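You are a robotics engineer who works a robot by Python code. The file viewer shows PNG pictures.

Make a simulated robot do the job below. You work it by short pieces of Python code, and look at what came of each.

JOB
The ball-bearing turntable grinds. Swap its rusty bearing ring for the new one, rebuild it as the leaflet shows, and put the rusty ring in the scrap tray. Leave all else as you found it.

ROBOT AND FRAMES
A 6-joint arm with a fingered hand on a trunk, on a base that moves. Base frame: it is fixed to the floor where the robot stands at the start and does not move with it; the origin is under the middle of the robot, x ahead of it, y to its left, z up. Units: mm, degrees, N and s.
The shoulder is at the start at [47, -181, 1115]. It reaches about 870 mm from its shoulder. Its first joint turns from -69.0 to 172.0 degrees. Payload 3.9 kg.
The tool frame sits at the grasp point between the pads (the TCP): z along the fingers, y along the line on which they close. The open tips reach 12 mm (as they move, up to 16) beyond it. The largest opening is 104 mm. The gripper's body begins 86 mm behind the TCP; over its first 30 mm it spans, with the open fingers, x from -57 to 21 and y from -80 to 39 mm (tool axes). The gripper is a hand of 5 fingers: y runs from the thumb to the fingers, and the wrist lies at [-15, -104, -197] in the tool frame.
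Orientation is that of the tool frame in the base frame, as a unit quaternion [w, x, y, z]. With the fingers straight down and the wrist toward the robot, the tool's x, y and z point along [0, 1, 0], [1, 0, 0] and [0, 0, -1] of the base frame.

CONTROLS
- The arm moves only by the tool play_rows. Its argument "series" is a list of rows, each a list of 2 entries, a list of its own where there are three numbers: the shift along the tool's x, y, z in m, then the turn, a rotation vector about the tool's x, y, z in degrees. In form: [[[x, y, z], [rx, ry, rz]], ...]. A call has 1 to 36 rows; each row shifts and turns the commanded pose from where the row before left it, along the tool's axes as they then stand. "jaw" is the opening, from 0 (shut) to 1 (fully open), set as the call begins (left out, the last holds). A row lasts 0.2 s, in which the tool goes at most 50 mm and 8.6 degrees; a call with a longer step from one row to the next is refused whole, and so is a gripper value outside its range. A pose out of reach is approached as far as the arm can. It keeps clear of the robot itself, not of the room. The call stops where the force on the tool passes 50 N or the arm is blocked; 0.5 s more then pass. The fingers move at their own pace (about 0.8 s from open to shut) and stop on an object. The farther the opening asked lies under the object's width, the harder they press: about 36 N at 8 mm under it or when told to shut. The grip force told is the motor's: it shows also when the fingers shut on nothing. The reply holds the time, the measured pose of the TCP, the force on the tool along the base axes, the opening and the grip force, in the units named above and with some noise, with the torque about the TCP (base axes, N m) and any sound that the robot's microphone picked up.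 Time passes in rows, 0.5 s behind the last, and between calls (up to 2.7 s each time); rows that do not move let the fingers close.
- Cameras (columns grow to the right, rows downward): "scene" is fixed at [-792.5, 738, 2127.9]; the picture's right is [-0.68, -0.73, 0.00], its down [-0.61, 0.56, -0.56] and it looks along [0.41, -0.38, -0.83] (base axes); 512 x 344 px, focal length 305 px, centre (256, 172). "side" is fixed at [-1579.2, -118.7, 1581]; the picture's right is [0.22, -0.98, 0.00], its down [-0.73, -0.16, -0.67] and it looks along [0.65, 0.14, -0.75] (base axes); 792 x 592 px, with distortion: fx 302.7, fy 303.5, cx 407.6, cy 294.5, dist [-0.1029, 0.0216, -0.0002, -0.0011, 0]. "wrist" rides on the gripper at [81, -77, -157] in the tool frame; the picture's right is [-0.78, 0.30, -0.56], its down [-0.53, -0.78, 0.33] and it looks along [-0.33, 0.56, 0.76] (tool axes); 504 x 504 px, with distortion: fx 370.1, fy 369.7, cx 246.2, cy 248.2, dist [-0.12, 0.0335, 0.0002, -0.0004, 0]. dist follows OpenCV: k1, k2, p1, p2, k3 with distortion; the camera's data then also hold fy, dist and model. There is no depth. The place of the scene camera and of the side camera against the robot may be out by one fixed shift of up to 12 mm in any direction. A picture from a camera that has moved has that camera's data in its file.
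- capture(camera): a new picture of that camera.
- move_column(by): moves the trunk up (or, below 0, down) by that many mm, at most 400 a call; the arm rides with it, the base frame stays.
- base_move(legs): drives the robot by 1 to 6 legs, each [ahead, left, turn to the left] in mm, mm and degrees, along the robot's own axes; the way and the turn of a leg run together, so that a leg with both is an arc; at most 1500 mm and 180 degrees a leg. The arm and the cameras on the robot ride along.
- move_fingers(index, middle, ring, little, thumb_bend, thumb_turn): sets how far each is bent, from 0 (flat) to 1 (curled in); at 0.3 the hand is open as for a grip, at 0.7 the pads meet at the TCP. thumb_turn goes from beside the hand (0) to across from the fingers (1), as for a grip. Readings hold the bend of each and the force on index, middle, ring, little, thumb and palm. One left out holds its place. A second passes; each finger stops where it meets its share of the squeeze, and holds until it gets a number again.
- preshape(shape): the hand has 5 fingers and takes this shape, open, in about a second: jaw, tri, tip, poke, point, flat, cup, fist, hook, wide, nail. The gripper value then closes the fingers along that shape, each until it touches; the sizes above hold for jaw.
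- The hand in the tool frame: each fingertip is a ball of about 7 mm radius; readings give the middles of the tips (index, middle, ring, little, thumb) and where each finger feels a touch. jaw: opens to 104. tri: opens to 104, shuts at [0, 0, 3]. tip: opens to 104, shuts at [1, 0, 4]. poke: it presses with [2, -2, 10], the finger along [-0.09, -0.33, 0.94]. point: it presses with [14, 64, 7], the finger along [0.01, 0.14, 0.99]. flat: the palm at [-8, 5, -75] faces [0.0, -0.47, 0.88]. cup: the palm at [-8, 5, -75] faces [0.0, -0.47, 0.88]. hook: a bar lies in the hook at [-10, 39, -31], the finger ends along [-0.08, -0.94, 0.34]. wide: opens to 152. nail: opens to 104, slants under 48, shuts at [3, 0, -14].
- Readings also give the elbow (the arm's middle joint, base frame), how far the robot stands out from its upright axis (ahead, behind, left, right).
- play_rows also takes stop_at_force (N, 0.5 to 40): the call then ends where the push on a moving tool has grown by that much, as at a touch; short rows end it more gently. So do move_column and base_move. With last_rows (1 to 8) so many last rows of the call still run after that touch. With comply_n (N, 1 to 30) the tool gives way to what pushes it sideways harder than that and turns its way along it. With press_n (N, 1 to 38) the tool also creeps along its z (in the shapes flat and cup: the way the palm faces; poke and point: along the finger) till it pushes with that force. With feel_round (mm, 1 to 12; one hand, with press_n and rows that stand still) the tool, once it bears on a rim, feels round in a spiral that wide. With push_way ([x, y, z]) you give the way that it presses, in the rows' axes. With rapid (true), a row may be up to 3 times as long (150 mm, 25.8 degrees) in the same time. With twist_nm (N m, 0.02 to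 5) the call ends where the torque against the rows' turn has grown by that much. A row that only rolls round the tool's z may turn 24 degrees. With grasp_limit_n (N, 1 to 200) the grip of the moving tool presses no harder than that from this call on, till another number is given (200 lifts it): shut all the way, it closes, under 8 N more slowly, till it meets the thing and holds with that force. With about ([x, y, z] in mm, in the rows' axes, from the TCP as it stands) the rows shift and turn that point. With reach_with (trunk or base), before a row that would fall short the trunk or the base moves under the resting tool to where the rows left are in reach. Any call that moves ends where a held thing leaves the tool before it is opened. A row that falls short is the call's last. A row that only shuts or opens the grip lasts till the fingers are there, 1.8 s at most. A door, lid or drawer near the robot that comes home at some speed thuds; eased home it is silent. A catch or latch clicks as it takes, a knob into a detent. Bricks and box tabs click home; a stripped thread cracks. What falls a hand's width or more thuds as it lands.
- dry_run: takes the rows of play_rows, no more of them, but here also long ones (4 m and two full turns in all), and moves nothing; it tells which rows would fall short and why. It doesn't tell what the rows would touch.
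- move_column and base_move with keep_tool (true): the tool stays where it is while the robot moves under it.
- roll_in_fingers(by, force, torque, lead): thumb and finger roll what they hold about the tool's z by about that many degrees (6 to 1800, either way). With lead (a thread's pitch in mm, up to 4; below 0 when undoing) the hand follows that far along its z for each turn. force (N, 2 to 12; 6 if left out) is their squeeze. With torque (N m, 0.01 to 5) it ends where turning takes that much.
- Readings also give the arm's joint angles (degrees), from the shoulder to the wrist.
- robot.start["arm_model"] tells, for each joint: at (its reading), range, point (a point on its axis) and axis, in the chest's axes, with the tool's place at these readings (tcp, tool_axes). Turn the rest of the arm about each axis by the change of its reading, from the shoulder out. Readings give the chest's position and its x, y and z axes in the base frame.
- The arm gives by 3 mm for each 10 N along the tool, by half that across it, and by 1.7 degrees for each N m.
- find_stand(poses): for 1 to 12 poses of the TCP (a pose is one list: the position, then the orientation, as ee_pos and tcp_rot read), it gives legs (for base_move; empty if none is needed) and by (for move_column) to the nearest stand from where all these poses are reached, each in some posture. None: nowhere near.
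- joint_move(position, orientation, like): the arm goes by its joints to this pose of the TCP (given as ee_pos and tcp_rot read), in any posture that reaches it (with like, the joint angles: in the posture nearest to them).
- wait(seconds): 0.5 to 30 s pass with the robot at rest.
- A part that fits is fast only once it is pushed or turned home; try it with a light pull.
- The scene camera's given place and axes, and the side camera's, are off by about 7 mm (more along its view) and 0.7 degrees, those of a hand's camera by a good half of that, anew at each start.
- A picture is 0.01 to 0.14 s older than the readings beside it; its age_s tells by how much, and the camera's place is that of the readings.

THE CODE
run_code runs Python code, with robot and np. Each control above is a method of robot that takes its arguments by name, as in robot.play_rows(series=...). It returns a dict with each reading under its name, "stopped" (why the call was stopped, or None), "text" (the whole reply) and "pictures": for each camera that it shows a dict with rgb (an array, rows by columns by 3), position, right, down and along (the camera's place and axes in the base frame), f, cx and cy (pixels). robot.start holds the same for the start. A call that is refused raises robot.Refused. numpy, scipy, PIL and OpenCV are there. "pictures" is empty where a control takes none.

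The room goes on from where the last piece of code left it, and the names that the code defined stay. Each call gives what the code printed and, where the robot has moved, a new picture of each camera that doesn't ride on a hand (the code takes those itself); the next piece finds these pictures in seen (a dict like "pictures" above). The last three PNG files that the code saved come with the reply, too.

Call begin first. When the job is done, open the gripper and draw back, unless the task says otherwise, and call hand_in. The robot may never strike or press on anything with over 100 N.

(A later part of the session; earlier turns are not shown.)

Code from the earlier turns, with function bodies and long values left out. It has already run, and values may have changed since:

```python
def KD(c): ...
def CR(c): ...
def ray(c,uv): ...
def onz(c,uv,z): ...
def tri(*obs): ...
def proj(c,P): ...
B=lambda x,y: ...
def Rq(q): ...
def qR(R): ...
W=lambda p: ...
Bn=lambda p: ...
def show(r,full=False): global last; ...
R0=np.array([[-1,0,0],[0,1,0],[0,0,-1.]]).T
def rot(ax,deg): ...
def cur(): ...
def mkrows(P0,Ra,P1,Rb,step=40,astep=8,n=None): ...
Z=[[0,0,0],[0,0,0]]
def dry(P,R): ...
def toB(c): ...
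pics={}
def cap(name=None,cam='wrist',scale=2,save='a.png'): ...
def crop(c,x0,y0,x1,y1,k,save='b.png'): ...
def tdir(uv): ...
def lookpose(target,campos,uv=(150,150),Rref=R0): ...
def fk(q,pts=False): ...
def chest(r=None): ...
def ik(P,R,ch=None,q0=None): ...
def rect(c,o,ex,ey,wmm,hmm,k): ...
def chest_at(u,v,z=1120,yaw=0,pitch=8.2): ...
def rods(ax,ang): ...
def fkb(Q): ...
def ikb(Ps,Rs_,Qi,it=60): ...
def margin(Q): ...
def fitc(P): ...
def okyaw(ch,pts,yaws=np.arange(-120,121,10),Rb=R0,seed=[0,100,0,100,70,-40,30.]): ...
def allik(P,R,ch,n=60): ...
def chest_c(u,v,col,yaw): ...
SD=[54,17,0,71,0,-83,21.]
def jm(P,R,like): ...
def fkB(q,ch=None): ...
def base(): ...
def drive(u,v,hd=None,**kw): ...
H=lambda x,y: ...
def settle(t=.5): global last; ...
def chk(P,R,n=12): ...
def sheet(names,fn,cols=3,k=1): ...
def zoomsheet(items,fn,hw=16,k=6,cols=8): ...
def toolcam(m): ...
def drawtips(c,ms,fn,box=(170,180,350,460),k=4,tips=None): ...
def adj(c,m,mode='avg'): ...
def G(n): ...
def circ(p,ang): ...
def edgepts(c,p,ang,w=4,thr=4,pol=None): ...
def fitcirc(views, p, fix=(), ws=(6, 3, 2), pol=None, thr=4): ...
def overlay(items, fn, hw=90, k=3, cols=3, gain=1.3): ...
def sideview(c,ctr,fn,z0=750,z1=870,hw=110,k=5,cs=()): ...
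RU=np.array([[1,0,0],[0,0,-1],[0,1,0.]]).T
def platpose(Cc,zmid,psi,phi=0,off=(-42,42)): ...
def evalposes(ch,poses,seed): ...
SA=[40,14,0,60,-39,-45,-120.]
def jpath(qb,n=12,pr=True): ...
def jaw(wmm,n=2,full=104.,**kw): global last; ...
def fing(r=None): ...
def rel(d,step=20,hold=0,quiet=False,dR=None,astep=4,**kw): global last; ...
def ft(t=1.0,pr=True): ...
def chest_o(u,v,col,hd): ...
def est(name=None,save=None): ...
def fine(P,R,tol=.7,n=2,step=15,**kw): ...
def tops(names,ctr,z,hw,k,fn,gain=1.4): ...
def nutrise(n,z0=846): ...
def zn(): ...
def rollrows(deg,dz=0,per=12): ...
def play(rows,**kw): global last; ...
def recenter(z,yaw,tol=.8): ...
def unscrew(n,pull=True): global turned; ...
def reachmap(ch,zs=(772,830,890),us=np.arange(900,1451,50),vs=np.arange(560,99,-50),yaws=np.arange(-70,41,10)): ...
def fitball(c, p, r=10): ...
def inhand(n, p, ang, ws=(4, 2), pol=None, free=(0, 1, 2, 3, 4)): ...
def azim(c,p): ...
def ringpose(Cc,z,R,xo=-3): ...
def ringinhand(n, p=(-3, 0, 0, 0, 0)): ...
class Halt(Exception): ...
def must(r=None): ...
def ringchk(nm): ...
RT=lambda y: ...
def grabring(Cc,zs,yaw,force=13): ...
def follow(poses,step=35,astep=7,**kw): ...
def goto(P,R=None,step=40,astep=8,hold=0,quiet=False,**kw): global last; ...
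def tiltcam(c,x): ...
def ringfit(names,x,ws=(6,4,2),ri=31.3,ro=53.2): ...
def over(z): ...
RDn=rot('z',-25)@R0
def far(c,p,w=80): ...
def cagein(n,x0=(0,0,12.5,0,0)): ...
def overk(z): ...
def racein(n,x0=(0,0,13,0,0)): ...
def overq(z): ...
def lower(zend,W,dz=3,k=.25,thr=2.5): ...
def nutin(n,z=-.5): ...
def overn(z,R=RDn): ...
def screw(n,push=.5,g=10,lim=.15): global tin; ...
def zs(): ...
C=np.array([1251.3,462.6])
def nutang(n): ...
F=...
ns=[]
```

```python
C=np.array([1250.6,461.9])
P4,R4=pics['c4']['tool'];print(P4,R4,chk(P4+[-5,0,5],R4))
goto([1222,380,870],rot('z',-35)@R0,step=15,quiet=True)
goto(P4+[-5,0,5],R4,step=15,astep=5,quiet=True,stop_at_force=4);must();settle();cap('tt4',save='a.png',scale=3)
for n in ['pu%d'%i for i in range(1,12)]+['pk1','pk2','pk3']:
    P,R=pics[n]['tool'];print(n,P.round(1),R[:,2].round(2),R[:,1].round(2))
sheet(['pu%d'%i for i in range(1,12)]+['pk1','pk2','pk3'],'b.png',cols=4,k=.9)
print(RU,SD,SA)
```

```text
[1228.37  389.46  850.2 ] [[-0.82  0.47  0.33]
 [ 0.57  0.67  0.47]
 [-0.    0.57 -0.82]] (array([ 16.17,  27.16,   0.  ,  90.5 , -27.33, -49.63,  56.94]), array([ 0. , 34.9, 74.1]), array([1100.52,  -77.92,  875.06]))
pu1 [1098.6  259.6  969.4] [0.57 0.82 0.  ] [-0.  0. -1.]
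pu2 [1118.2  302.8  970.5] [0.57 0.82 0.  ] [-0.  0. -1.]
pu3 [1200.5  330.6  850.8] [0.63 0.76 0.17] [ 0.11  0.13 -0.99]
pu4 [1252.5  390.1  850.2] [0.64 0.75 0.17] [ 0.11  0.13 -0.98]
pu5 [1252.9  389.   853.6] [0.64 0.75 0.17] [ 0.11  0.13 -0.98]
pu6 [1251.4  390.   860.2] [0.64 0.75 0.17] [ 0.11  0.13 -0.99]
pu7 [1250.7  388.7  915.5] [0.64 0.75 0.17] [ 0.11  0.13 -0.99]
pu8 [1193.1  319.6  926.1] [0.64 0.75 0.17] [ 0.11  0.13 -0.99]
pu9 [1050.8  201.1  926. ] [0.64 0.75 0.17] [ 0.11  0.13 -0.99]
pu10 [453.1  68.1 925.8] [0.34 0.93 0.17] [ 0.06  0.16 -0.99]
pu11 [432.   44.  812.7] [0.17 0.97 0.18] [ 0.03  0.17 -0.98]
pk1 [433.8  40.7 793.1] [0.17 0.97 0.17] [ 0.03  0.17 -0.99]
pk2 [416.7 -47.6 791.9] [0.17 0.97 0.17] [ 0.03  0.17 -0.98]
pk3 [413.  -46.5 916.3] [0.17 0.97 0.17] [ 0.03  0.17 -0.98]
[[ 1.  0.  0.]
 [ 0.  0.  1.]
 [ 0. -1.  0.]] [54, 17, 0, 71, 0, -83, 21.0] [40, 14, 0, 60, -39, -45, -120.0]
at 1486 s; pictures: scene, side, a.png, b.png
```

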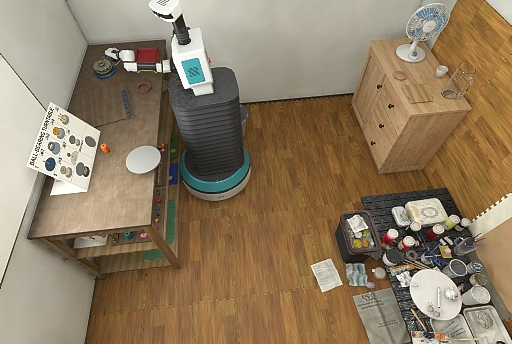

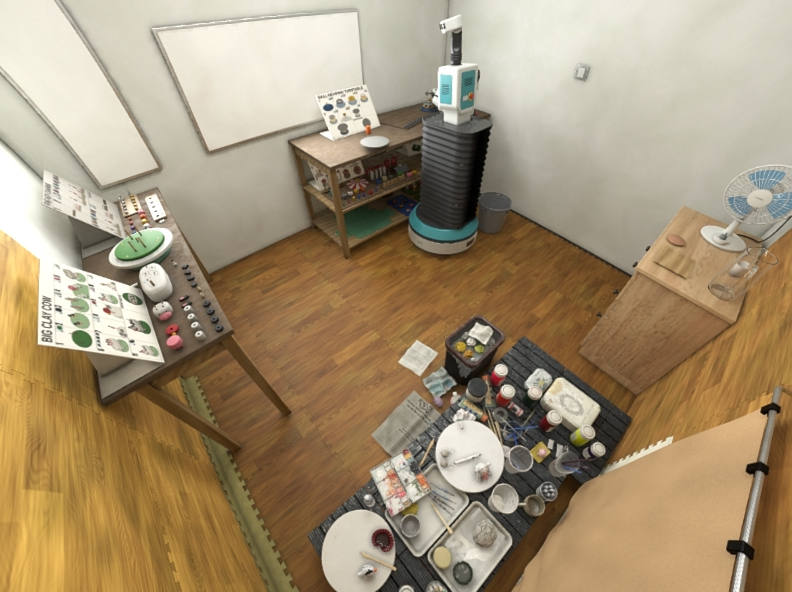

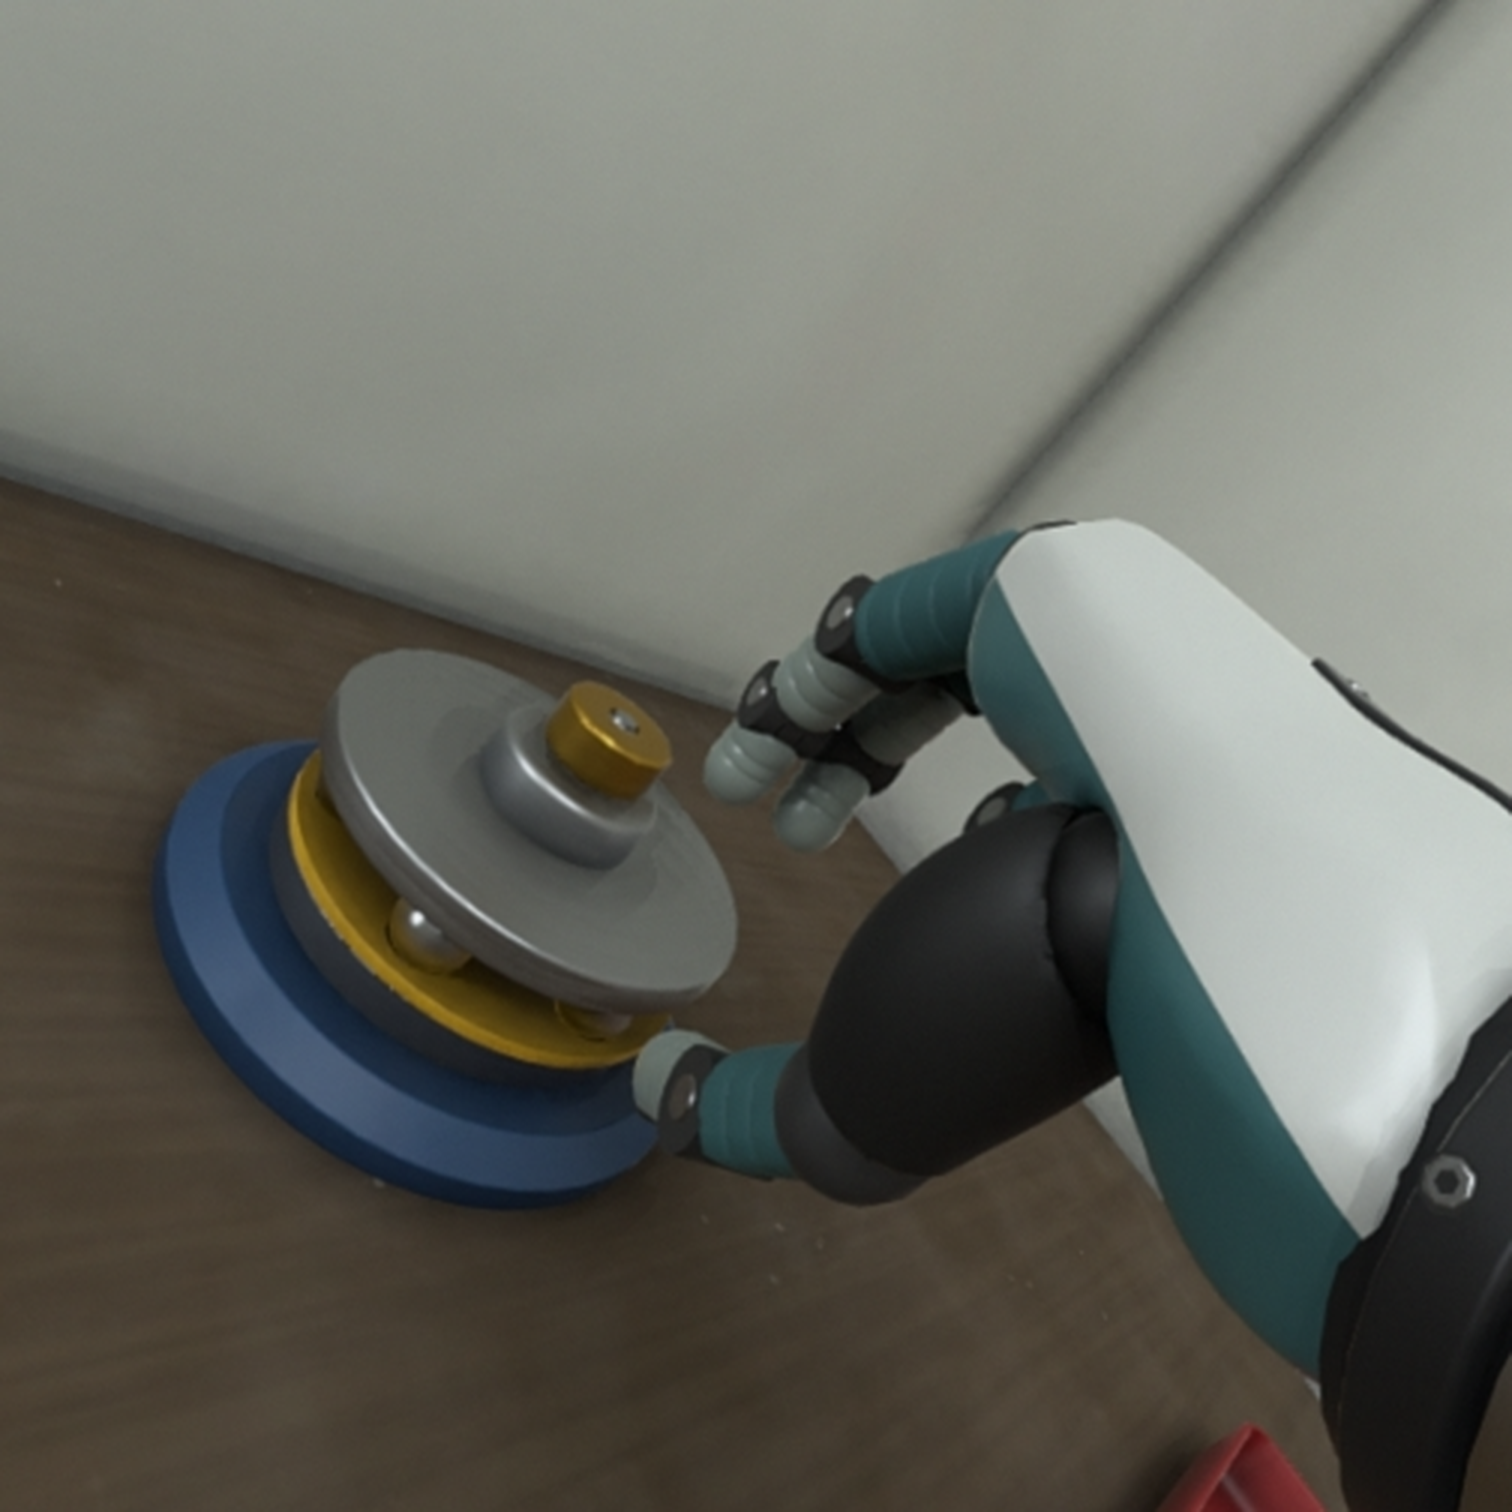

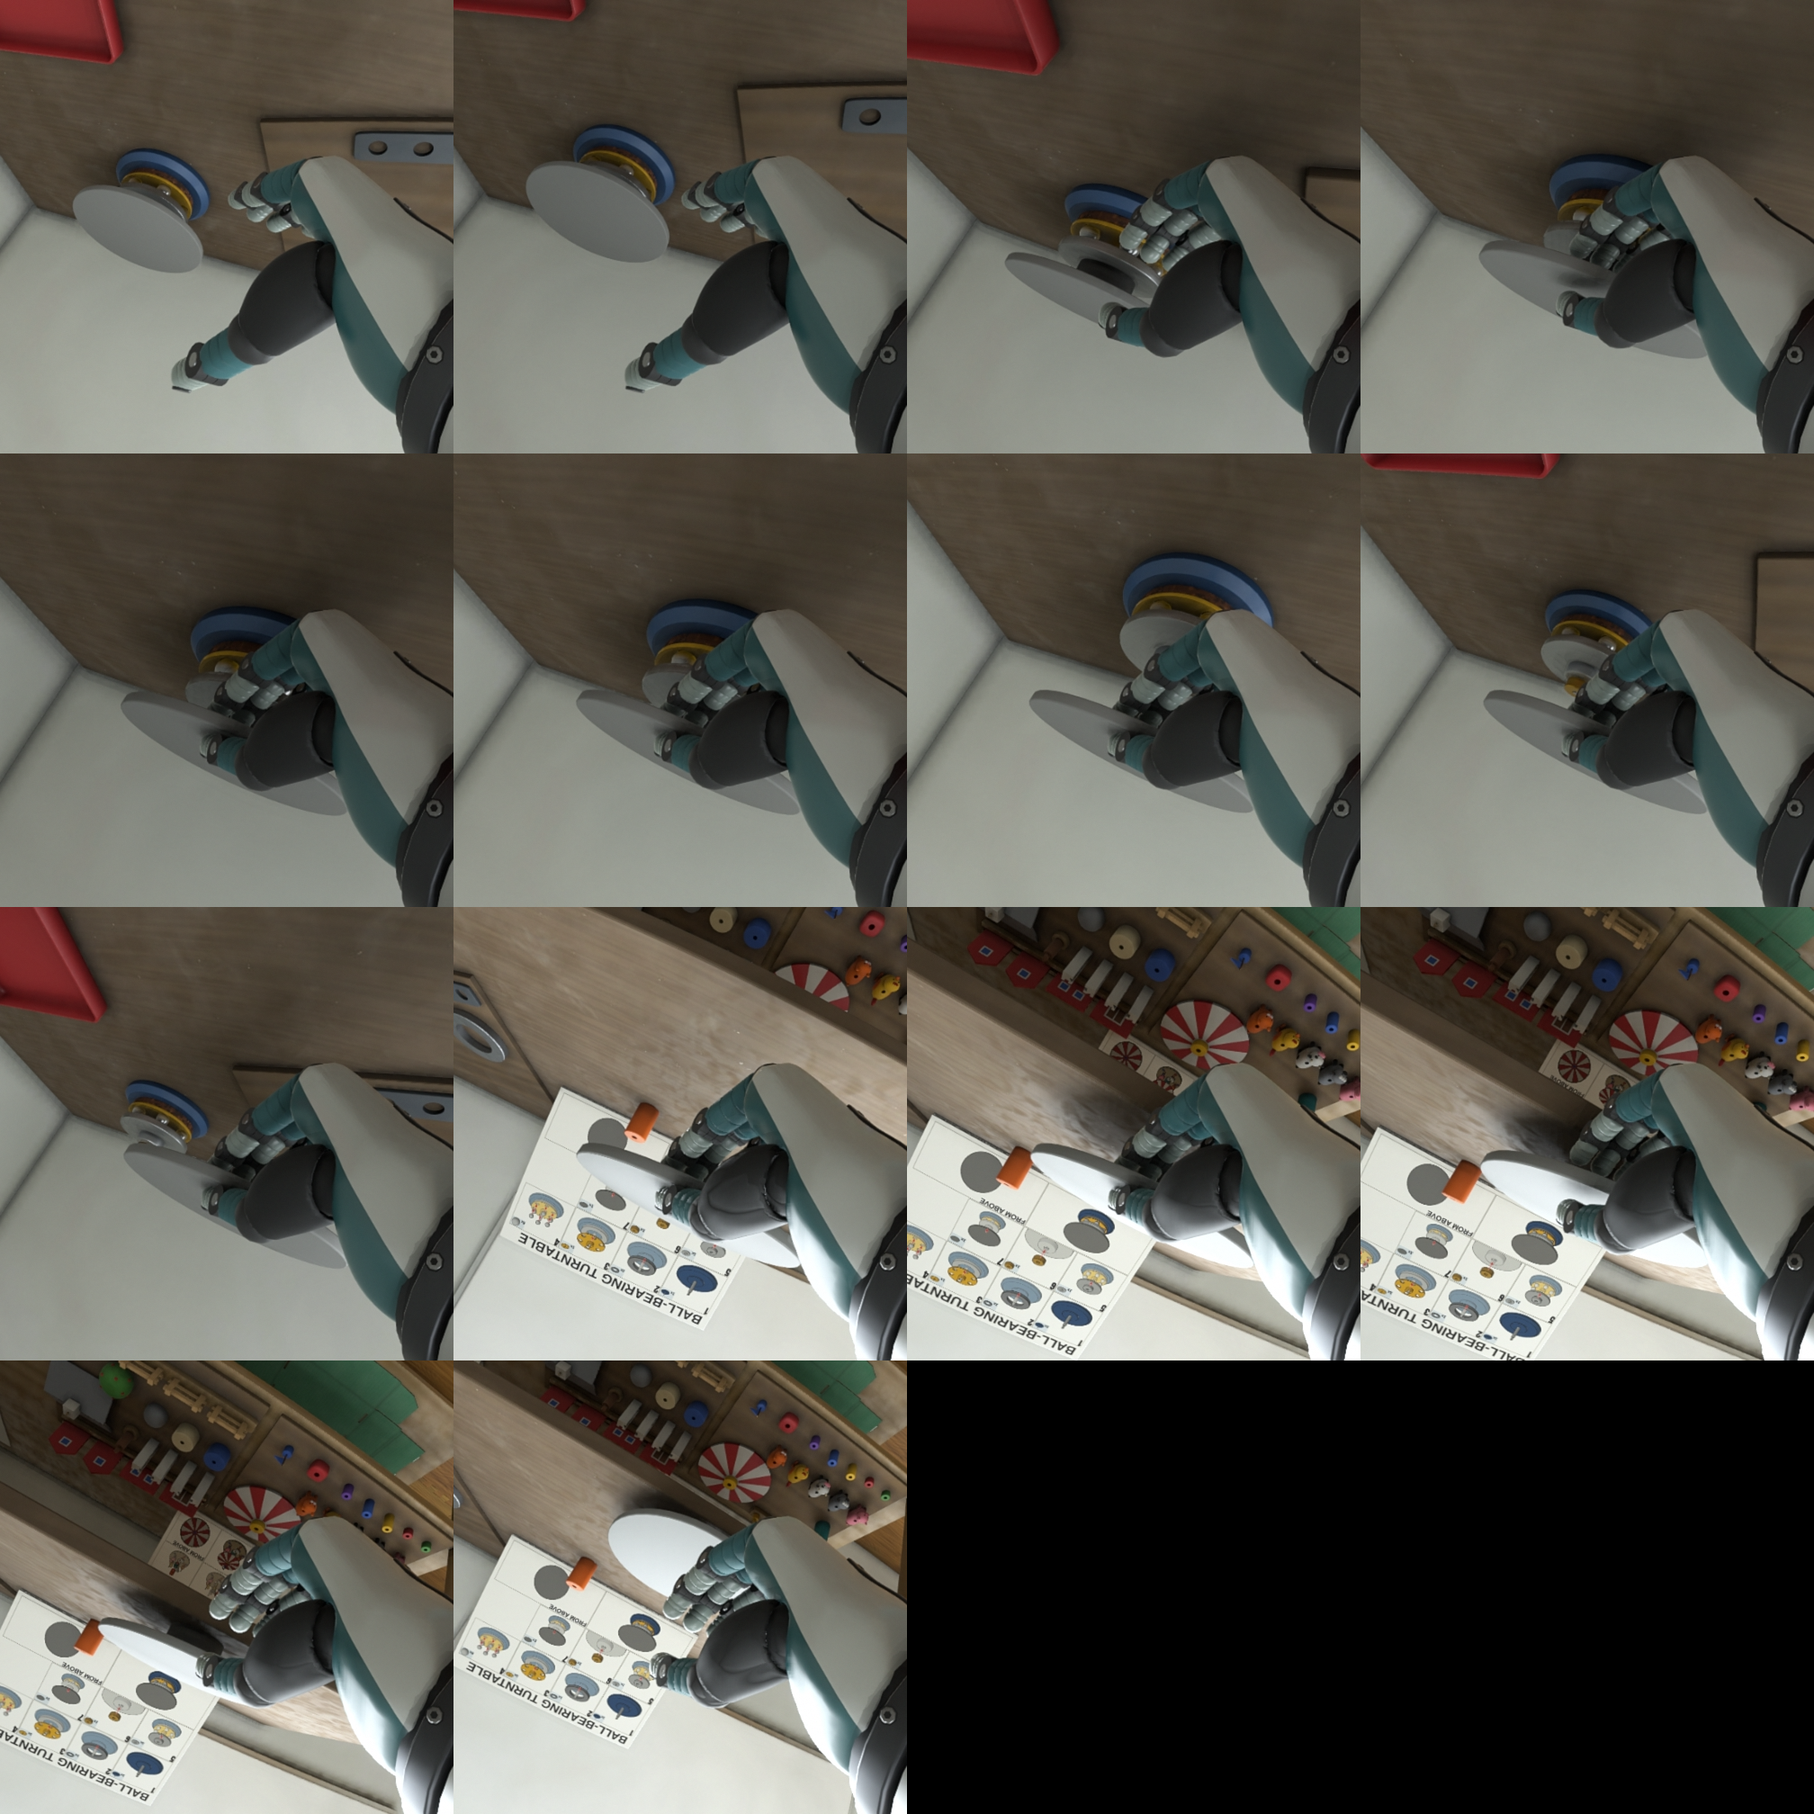

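```python
goto([1200,350,900],R4,step=20,quiet=True);must()
goto([1110,300,985],rot('z',-25)@R0,step=25,astep=6,quiet=True);must()
last=robot.preshape(shape='jaw');jaw(22,4,grasp_limit_n=200)
show(robot.move_column(by=15));print(chest()[0],last['joint angles'],base())
np.set_printoptions(precision=1)
qb=[24.6,10,0,105.5,-21.9,-82.7,-145.8]
path=jpath(qb)
```

```text
t 1493.3 P [1112.6   303.81  994.7 ] z [0.01, 0.019, -1.0] y [0.429, 0.903, 0.022] F [-0.26  0.18 -0.4 ] w 20.9 gf 0.2 stop None
[ 784.66 -232.46 1175.5 ] [37.5, 25.2, 0.0, 116.9, 7.1, -115.4, 28.6] (np.float64(779.8179357686255), np.float64(-230.03301296457417), 5.5)
[  36.4   23.9    0.   116.     4.7 -112.7   14.1] [1116.7  304.   988. ] cam 1127.0 elb 931.0 sv [57.]
[  35.4   22.7    0.   115.     2.3 -110.    -0.5] [1124.8  305.5  978.8] cam 1102.0 elb 925.0 sv [61.]
[  34.3   21.4    0.   114.1   -0.2 -107.2  -15. ] [1133.4  307.9  971.3] cam 1078.0 elb 920.0 sv [65.]
[  33.2   20.1    0.   113.1   -2.6 -104.5  -29.5] [1142.   311.5  965.4] cam 1056.0 elb 914.0 sv [69.]
[  32.1   18.9    0.   112.2   -5.  -101.8  -44.1] [1150.   316.2  961.2] cam 1037.0 elb 909.0 sv [73.]
[ 31.1  17.6   0.  111.2  -7.4 -99.1 -58.6] [1156.6  322.1  958.4] cam 1022.0 elb 903.0 sv [77.]
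[ 30.   16.3   0.  110.2  -9.8 -96.3 -73.1] [1161.5  329.   956.8] cam 1012.0 elb 898.0 sv [80.]
[ 28.9  15.1   0.  109.3 -12.2 -93.6 -87.7] [1164.   336.8  956. ] cam 1007.0 elb 894.0 sv [84.]
[  27.8   13.8    0.   108.3  -14.7  -90.9 -102.2] [1163.8  345.1  955.4] cam 1006.0 elb 889.0 sv [87.]
[  26.8   12.5    0.   107.4  -17.1  -88.2 -116.7] [1160.9  353.8  954.5] cam 1010.0 elb 885.0 sv [89.]
[  25.7   11.3    0.   106.5  -19.5  -85.4 -131.3] [1155.1  362.3  952.6] cam 1018.0 elb 881.0 sv [91.]
[  24.6   10.     0.   105.5  -21.9  -82.7 -145.8] [1146.6  370.4  949.4] cam 1027.0 elb 877.0 sv [92.]
at 1493 s; pictures: scene, side
```

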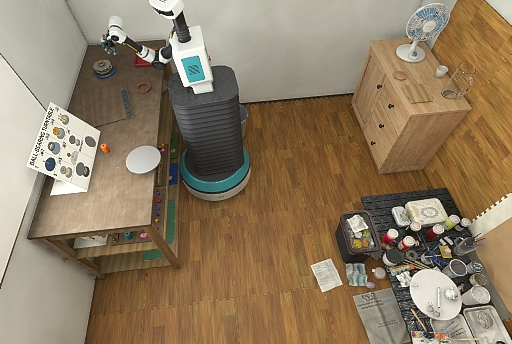

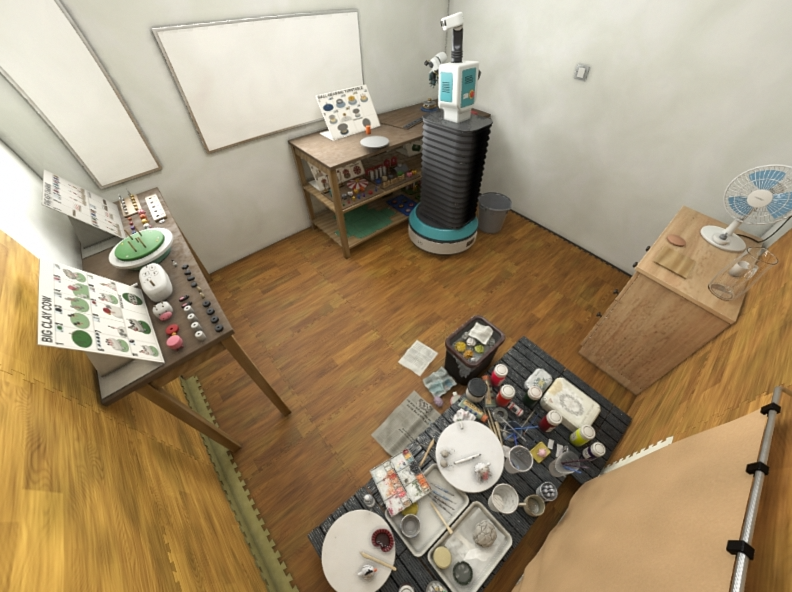

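```python
follow(path,stop_at_force=10) if False else follow(path);must()
Rp40=platpose(C,0,-40,10)[1]
goto([1150,330,935],Rp40,step=25,astep=5,quiet=True);must();settle();cap('pv0',save='a.png')
print(chk([1050.8,201,930],Rp40))
goto([1050.8,201,930],Rp40,step=25,quiet=True);must();show(last);print(last['joint angles'],last['stands out'],last['elbow'])
```

```text
t 1505.2 P [1148.   370.8  948.7] z [0.568, 0.823, -0.006] y [0.0, -0.007, -1.0] F [ 0.5 -0.4 -0.7] w 20.9 gf 0.1 stop None
(array([  -5.4,  -23. ,    0. ,  126.7,  -59.8,  -56.2, -148.7]), array([25. ,  0. , 68.1]), array([ 831.1, -215.9,  867.7]))
t 1508.8 P [1109.   277.   932.5] z [0.629, 0.757, 0.176] y [0.112, 0.136, -0.984] F [-0.5  0.1 -0.2] w 20.9 gf 0.1 stop None
time: 1508.8
ee_pos: [1050.8, 268.1, 932.5]
tcp_rot: [0.606, -0.507, 0.394, -0.47]
ft_force: [-0.3, 0.4, -0.2]
ft_torque: [-0.02, 0.02, -0.02]
grip_width: 20.9
gripper_force: 0.1
shape: jaw
bend: [0.61, 0.62, 0.61, 0.61, 0.62, 1.0]
finger forces: [0.0, 0.0, 0.0, 0.0, 0.1, 0.0]
fingertips: [[5.9, 18.3, 3.9], [-11.1, 17.6, 4.2], [-28.8, 18.5, -0.5], [-41.5, 21.2, -12.5], [-0.6, -19.5, 3.3]]
joint angles: [7.1, -4.4, 0.0, 117.1, -45.6, -69.5, -140.6]
elbow: [661.2, 38.8, 846.1]
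out of reach, approached as far as the arm can: row 4 (row 4: the arm would meet the robot's body; short by 22.0 mm and 0.0 degrees)
joints allow a turn about the tool's z of: [60.0, 0.0]
trunk travel left (down, up): [-282.0, 175.0]
robot x, y, heading: [486.8, 50.4, 59.6]
stands out: [507.0, 300.0, 286.0, 395.0]
chest position: [486.5, 43.4, 1175.9]
chest axes: [[0.5059, 0.8585, -0.0843], [-0.8615, 0.5078, 0.0019], [0.0445, 0.0717, 0.9964]]
Traceback (most recent call last):
  File "code140", line 5, in <module>
    goto([1050.8,201,930],Rp40,step=25,quiet=True);must();show(last);print(last['joint angles'],last['stands out'],last['elbow'])
    ~~~~^^^^^^^^^^^^^^^^^^^^^^^^^^^^^^^^^^^^^^^^^^
  File "code102", line 17, in goto
    if err>9: show(r,True);raise Halt('fell short by %.0f'%err)
                           ^^^^^^^^^^^^^^^^^^^^^^^^^^^^^^^^^^^^
Halt: fell short by 96
at 1509 s; pictures: scene, side, a.png
```

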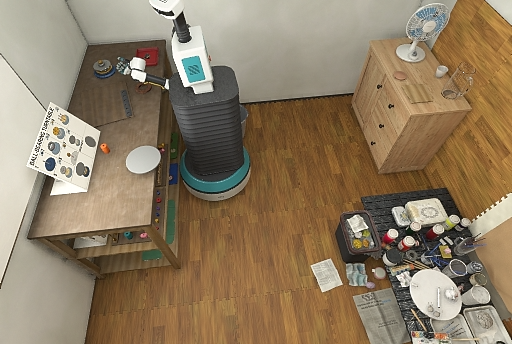

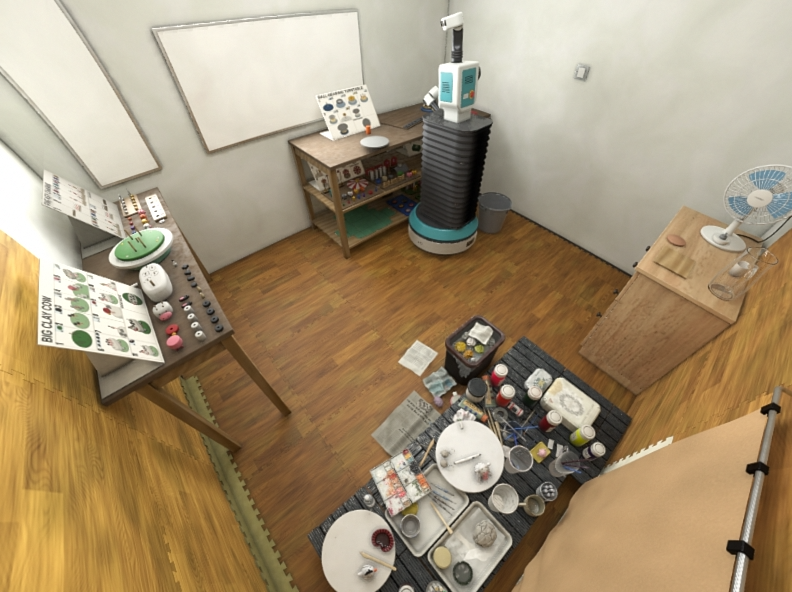

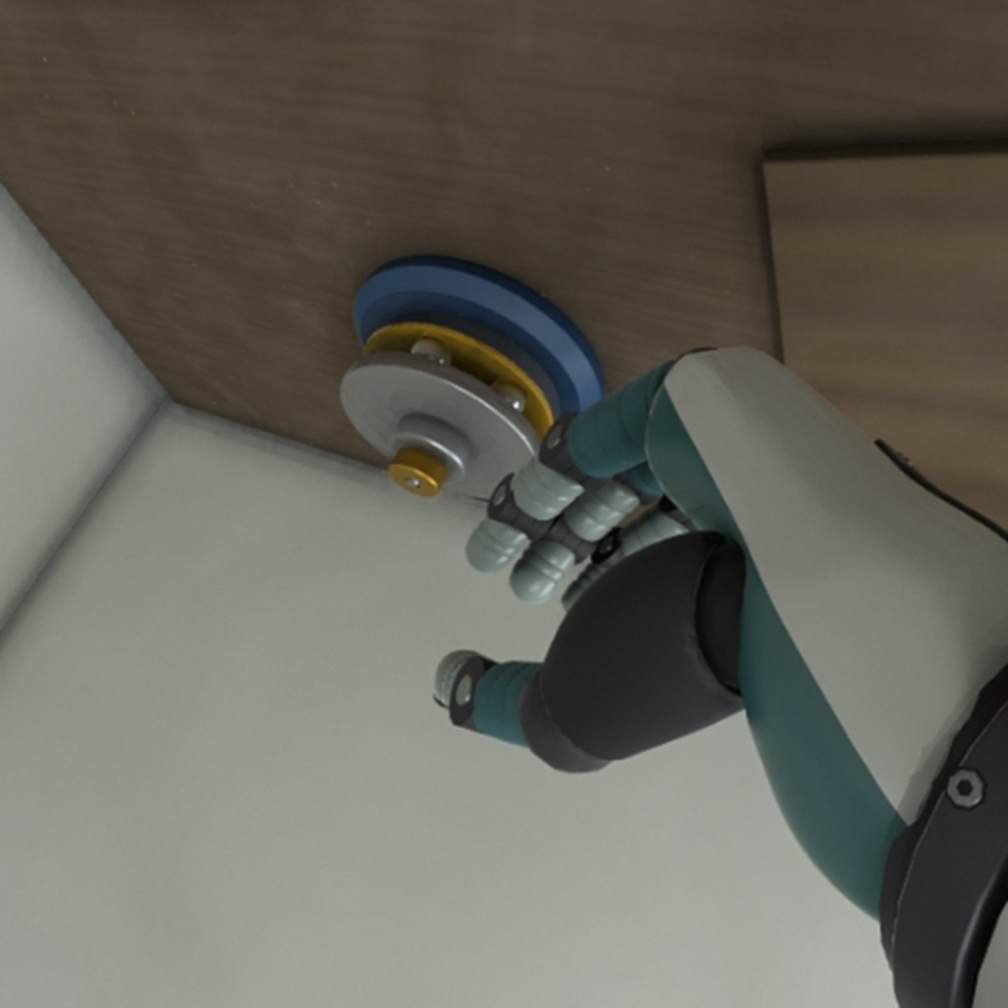

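```python
goto([1193,320,932],Rp40,step=25,quiet=True);must();settle();cap('pv1',save=None);print(last['joint angles'])
drive(640,-330,stop_at_force=10);must()
drive(560,-430,25,stop_at_force=10);must()
drive(252,-580,stop_at_force=10);must();settle();cap('pv2')
```

```text
[11.1, 16.3, 0.0, 109.3, -29.5, -71.9, -131.7]
t 1514.8 P [1056.2  219.2  931.5] z [0.638, 0.752, 0.169] y [0.112, 0.127, -0.986] F [-1.  -0.6  0.1] w 20.9 gf 0.1 stop None
base [ 640.6 -327.7    5.2]
t 1520.8 P [767.5 223.  931.9] z [0.347, 0.922, 0.17] y [0.063, 0.158, -0.985] F [ 0.7  0.4 -0.7] w 20.9 gf 0.0 stop None
base [ 561.  -432.2   25.1]
t 1527.9 P [462.8  79.6 930.8] z [0.342, 0.924, 0.173] y [0.063, 0.161, -0.985] F [-0.5  0.5 -0.5] w 20.9 gf 0.0 stop None
base [ 261.1 -575.9   25.7]
at 1528 s; pictures: scene, side, a.png
```

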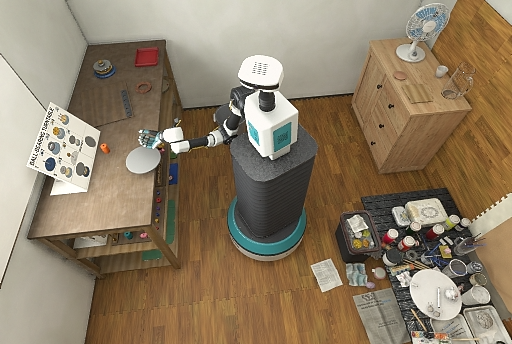

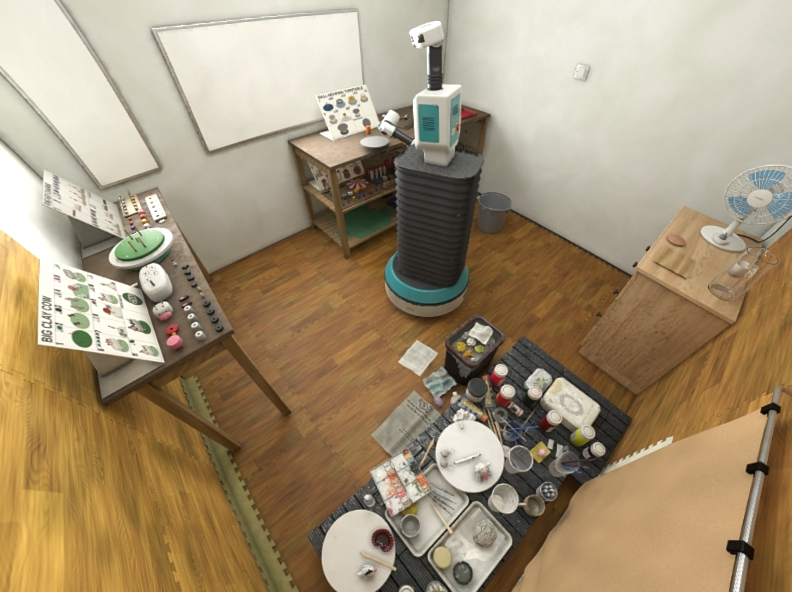

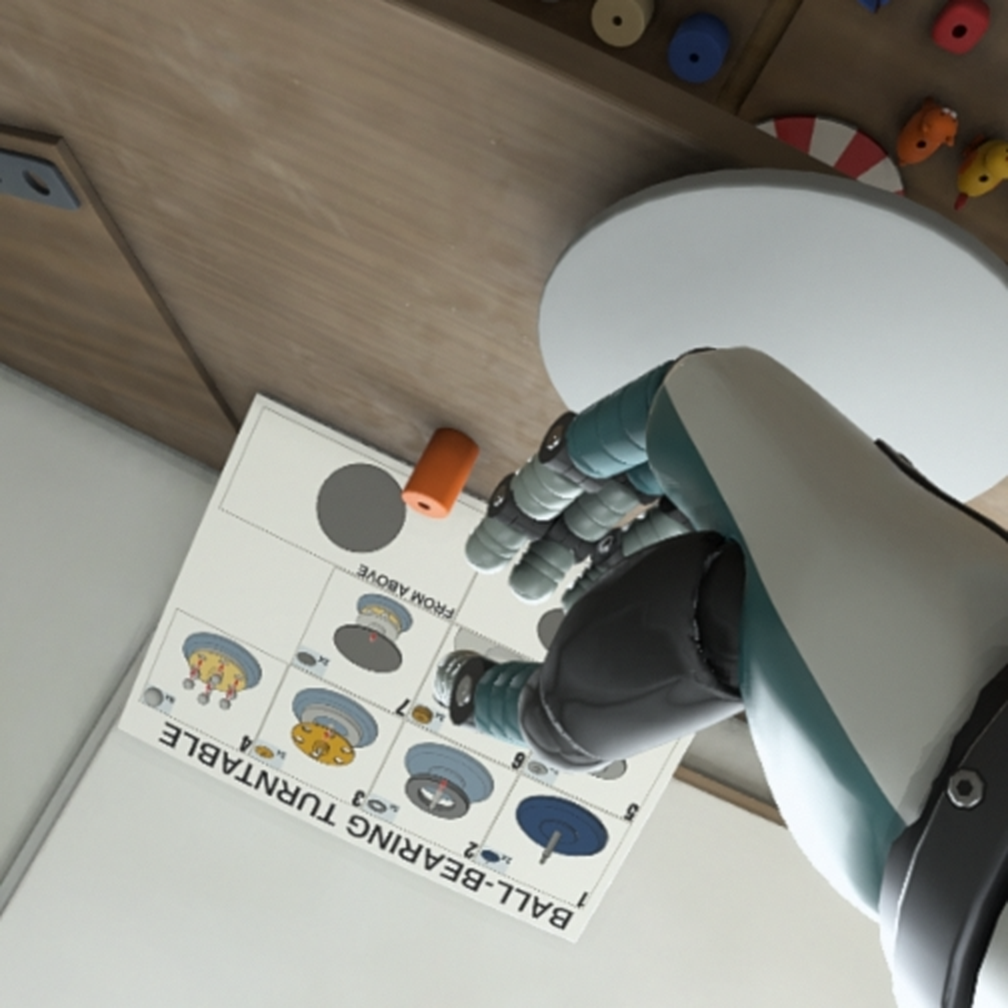

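```python
np.set_printoptions(precision=2)
Rp10=platpose(C,0,-10,10)[1]
for P in([390,-40,920],[416.7,-47.6,793],[432,43,793.5]): print(chk(P,Rp10))
goto([390,-30,925],Rp10,step=20,astep=4,quiet=True);must();settle();cap('pv3',save='b.png')
goto([413,-46.5,916],Rp10,step=20,quiet=True);must();settle();cap('pv4',save=None)
goto([416.7,-47.6,793],Rp10,step=15,quiet=True);must();settle();cap('pv5',save='a.png')
def platfit(names,p,fix=(3,)):
    vs=[]
    for n in names:
        c=G(n);vs.append((c,np.arange(0,360,2.)))
    return fitcirc(vs,p,fix=fix,pol=(-1,-1,-1),ws=(6,3,2),thr=25)
for ns in(['pv2'],['pv3'],['pv4'],['pv2','pv3','pv4'],['pk3']):
    print(ns,platfit(ns,[400,103,797.5,93.5]),platfit(ns,[400,103,797.5,93.5],fix=(2,3)))
```

```text
(array([  -5.39,   -8.04,    0.  ,  128.47,  -38.98,  -61.91, -150.21]), array([ 0. , 15. , 75.3]), array([ 382.53, -514.57,  845.35]))
(array([ -16.06,    2.25,    0.  ,  108.97,  -48.51,  -42.75, -119.83]), array([ 0. , 25.2, 55.1]), array([ 462.35, -544.53,  853.51]))
(array([  -3.07,   11.17,    0.  ,   97.29,  -39.02,  -44.03, -120.53]), array([ 0. , 34.2, 59.6]), array([ 476.45, -454.84,  847.55]))
t 1530.1 P [406.25  -5.42 928.8 ] z [0.206, 0.963, 0.172] y [0.038, 0.168, -0.985] F [ 0.62 -0.17  1.6 ] w 20.9 gf 0.1 stop None
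time: 1530.1
ee_pos: [315.9, 451.4, 928.8]
tcp_rot: [0.699, -0.588, 0.261, -0.312]
ft_force: [0.4, -0.5, 1.6]
ft_torque: [-0.04, -0.02, 0.02]
grip_width: 20.9
gripper_force: 0.1
shape: jaw
bend: [0.61, 0.62, 0.61, 0.61, 0.62, 1.0]
finger forces: [0.1, 0.0, 0.0, 0.0, 0.1, 0.1]
fingertips: [[5.9, 18.3, 3.9], [-11.1, 17.6, 4.2], [-28.8, 18.5, -0.5], [-41.5, 21.2, -12.5], [-0.6, -19.5, 3.3]]
joint angles: [0.0, -0.1, 0.0, 125.0, -36.1, -67.5, -145.4]
elbow: [48.8, 73.5, 842.4]
out of reach, approached as far as the arm can: row 6 (row 6: the arm would meet the robot's body; short by 9.0 mm and 1.0 degrees)
joints allow a turn about the tool's z of: [50.0, 0.0]
trunk travel left (down, up): [-280.0, 177.0]
robot x, y, heading: [-136.1, 74.4, 79.8]
stands out: [483.0, 319.0, 284.0, 395.0]
chest position: [-133.6, 66.8, 1175.4]
chest axes: [[0.1818, 0.9797, -0.0841], [-0.9832, 0.1827, 0.0022], [0.0175, 0.0823, 0.9965]]
Traceback (most recent call last):
  File "code142", line 4, in <module>
    goto([390,-30,925],Rp10,step=20,astep=4,quiet=True);must();settle();cap('pv3',save='b.png')
    ~~~~^^^^^^^^^^^^^^^^^^^^^^^^^^^^^^^^^^^^^^^^^^^^^^^
  File "code102", line 17, in goto
    if err>9: show(r,True);raise Halt('fell short by %.0f'%err)
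                           ^^^^^^^^^^^^^^^^^^^^^^^^^^^^^^^^^^^^
Halt: fell short by 30
at 1530 s; pictures: scene, side
```

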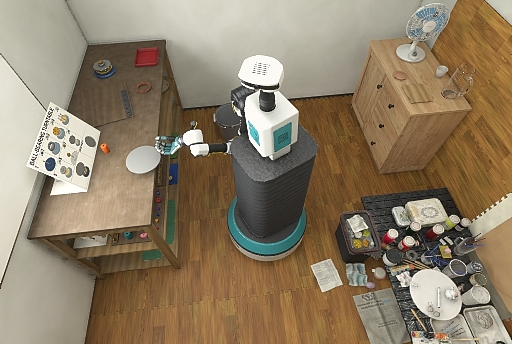

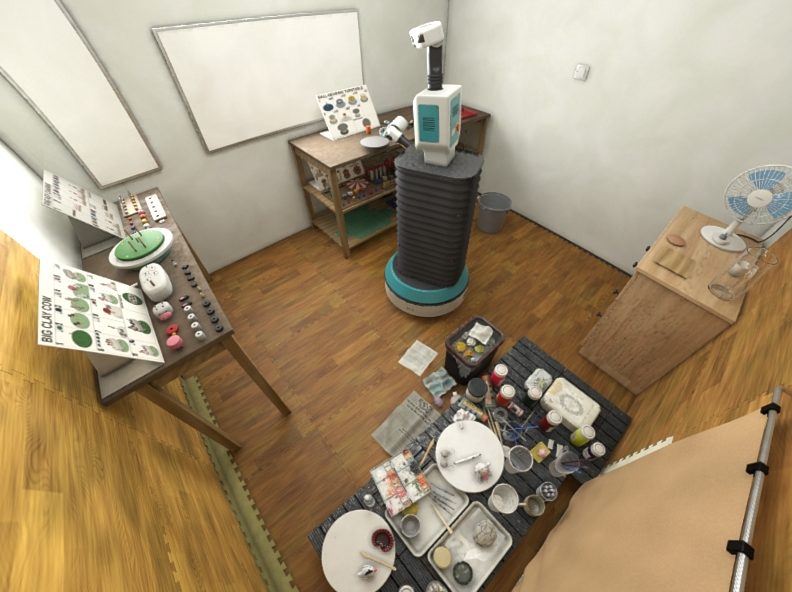

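```python
settle();cap('pv3',save='b.png')
def dry(P,R):
    P0,Ra=cur();r=robot.dry_run(series=mkrows(P0,Ra,np.array(P,float),R,25,6)[:36]);print(r['text'][:400]);return r
dry([430,-30,916],Rp10);print(chk([430,-30,916],Rp10),chk([422,-30,794],Rp10))
goto([430,-30,916],Rp10,step=20,quiet=True);must();settle();cap('pv4',save=None)
dry([422,-30,794],Rp10)
goto([422,-30,794],Rp10,step=15,quiet=True);must();settle();cap('pv5',save='a.png')
def platfit(names,p,fix=(3,)):
    vs=[]
    for n in names:
        c=G(n);vs.append((c,np.arange(0,360,2.)))
    return fitcirc(vs,p,fix=fix,pol=(-1,-1,-1),ws=(6,3,2),thr=25)
for ns in(['pv2'],['pv3'],['pv4'],['pv2','pv3','pv4'],['pk3']):
    print(ns,platfit(ns,[400,103,797.5,93.5]),platfit(ns,[400,103,797.5,93.5],fix=(2,3)))
```

```text
every row is in reach
fingertips at the last pose, as now bent (base frame): [[329.0, 417.0, 897.0], [317.0, 429.0, 897.0], [303.0, 439.0, 896.0], [285.0, 441.0, 892.0], [320.0, 416.0, 935.0]]
(array([  -9.  ,    7.3 ,    0.  ,  129.09,  -31.73,  -65.04, -139.55]), array([ 0. , 14.9, 77.8]), array([ 470.93, -496.  ,  847.41])) (array([ -13.69,    4.9 ,    0.  ,  107.25,  -45.88,  -43.71, -119.88]), array([ 0. , 20.5, 57.1]), array([ 469.98, -526.26,  851.08]))
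every row is in reach
fingertips at the last pose, as now bent (base frame): [[323.0, 424.0, 777.0], [311.0, 436.0, 777.0], [297.0, 446.0, 775.0], [279.0, 448.0, 771.0], [313.0, 423.0, 814.0]]
['pv2'] (array([399.88, 102.83, 799.96,  93.5 ]), 0.33, 48) (array([398.05, 110.44, 797.5 ,  93.5 ]), 0.23, 89)
['pv3'] (array([399.49,  89.37, 810.2 ,  93.5 ]), 0.29, 76) (array([398.75, 103.75, 797.5 ,  93.5 ]), 0.18, 51)
['pv4'] (array([397.77, 103.55, 801.97,  93.5 ]), 0.12, 93) (array([398.26, 111.6 , 797.5 ,  93.5 ]), 0.52, 91)
['pv2', 'pv3', 'pv4'] (array([397.29,  94.7 , 806.7 ,  93.5 ]), 0.52, 171) (array([398.27, 112.5 , 797.5 ,  93.5 ]), 0.36, 217)
['pk3'] (array([397.  , 104.89, 801.37,  93.5 ]), 0.18, 109) (array([397.68, 111.74, 797.5 ,  93.5 ]), 0.52, 121)
at 1535 s; pictures: scene, side, b.png, a.png
```

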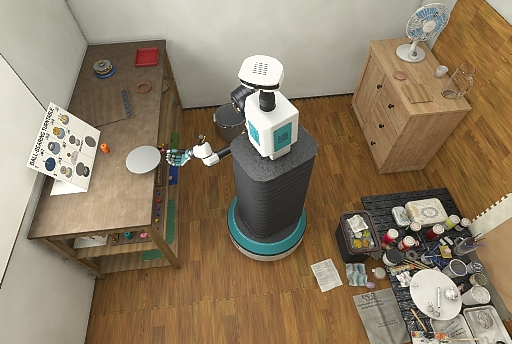

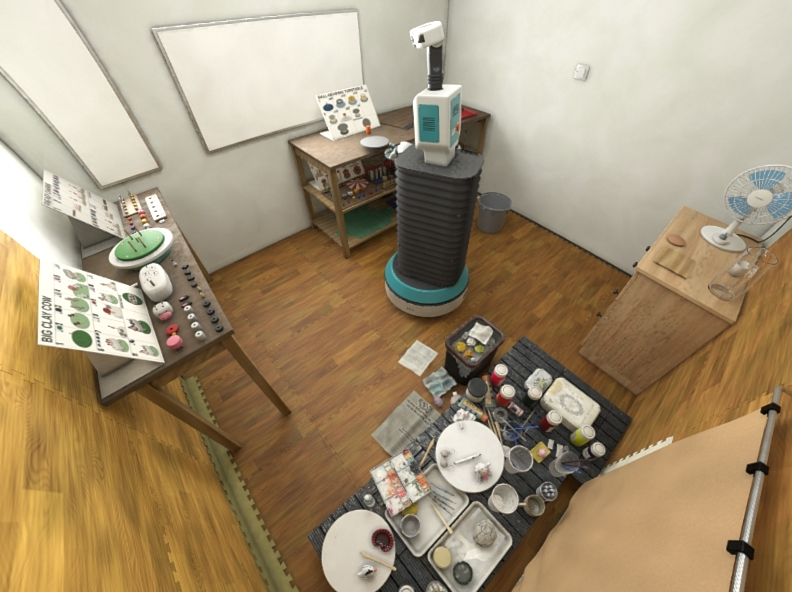

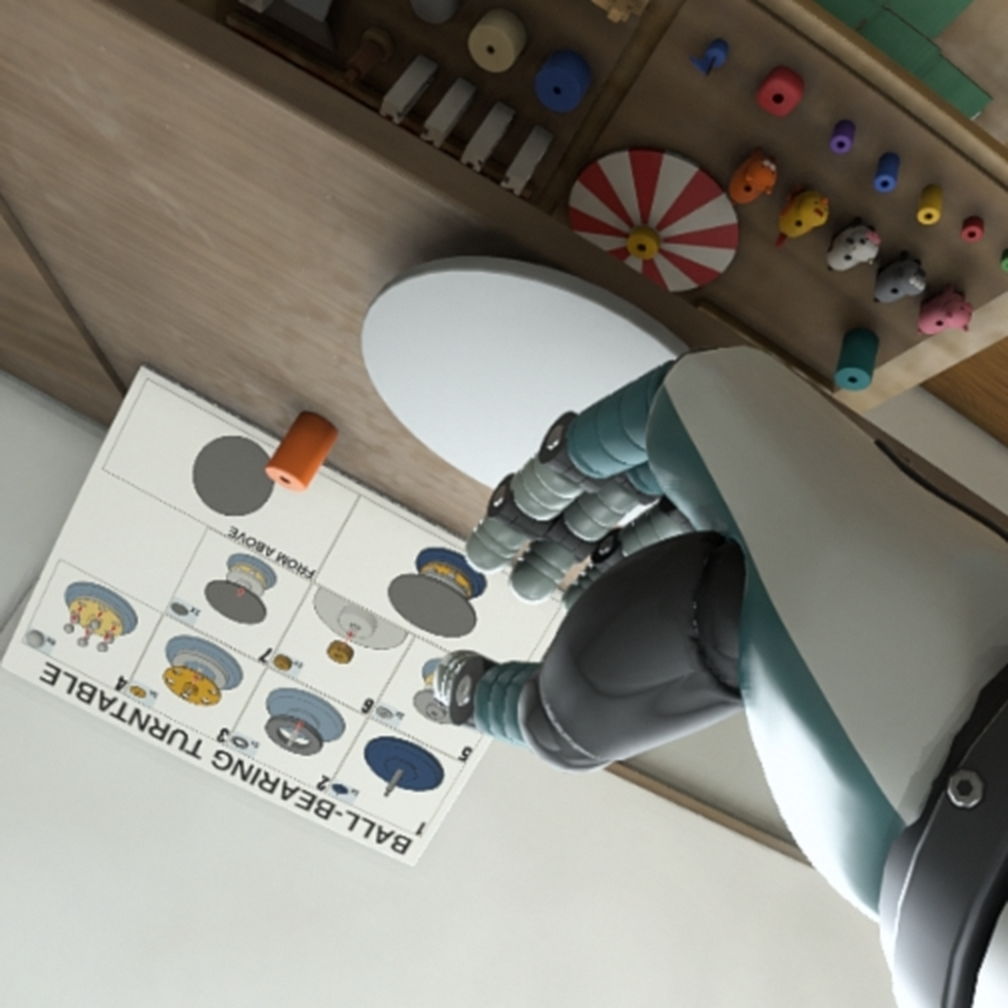

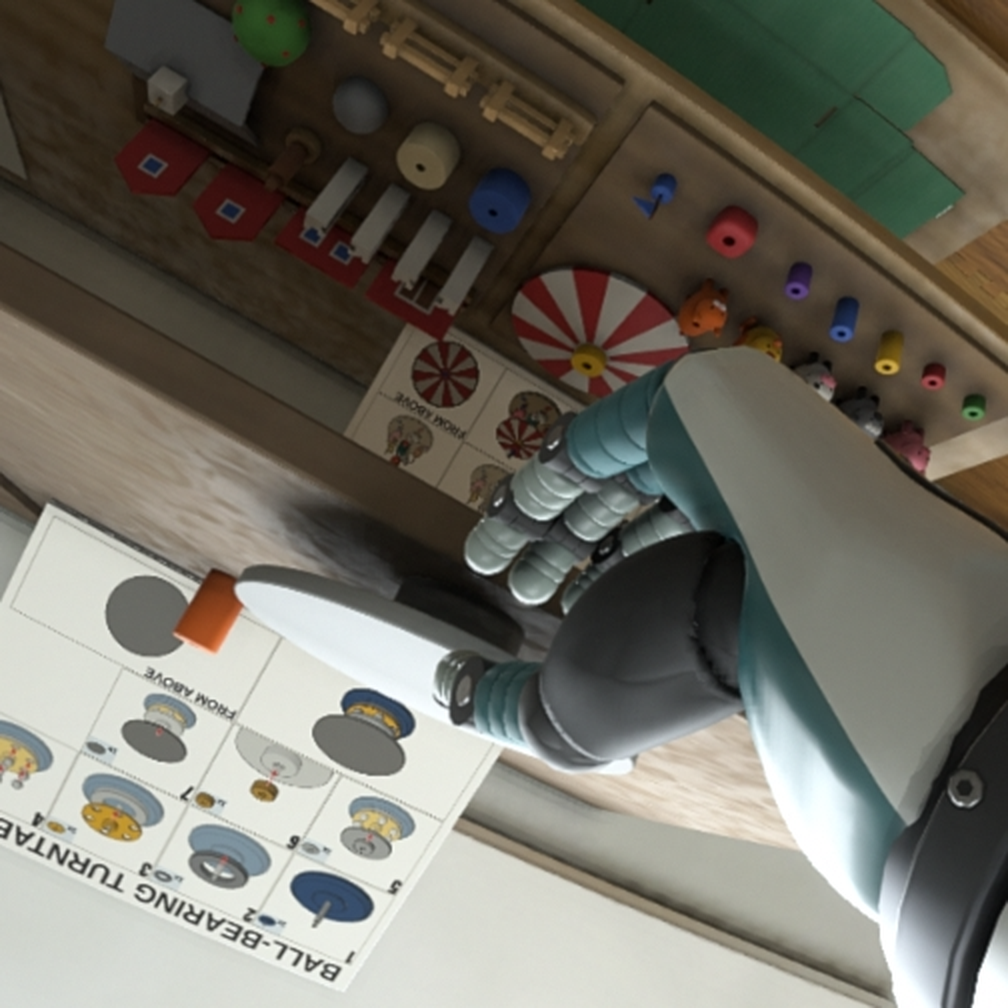

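```python
def platviews(n,p):
    c=G(n);az=azim(c,p);return c,az
items=[]
for n in ['pv5','pk2','pv4','pk3']:
    c=G(n);items.append((c,[[398.3,103.5,799.5,93.5],[398.3,103.5,791.5,93.5],[398.3,103.5,760,30]],[420,103,790]))
overlay(items,'a.png',hw=120,k=3,cols=2,gain=1.2)
for n,m in(('pv5','pv4'),('pk2','pk3')):
    vs=[(G(k),azim(G(k),[398,103])+np.arange(-100,-20,1.5)) for k in(n,m)]
    print(n,fitcirc(vs,[398.3,103.5,800,93.5],fix=(3,),pol=(-1,-1,-1),ws=(5,3,2),thr=25))
```

```text
pv5 (array([397.43, 110.28, 799.32,  93.5 ]), 0.09, 100)
pk2 (array([396.99, 110.56, 799.24,  93.5 ]), 0.08, 105)
at 1535 s; pictures: a.png
```

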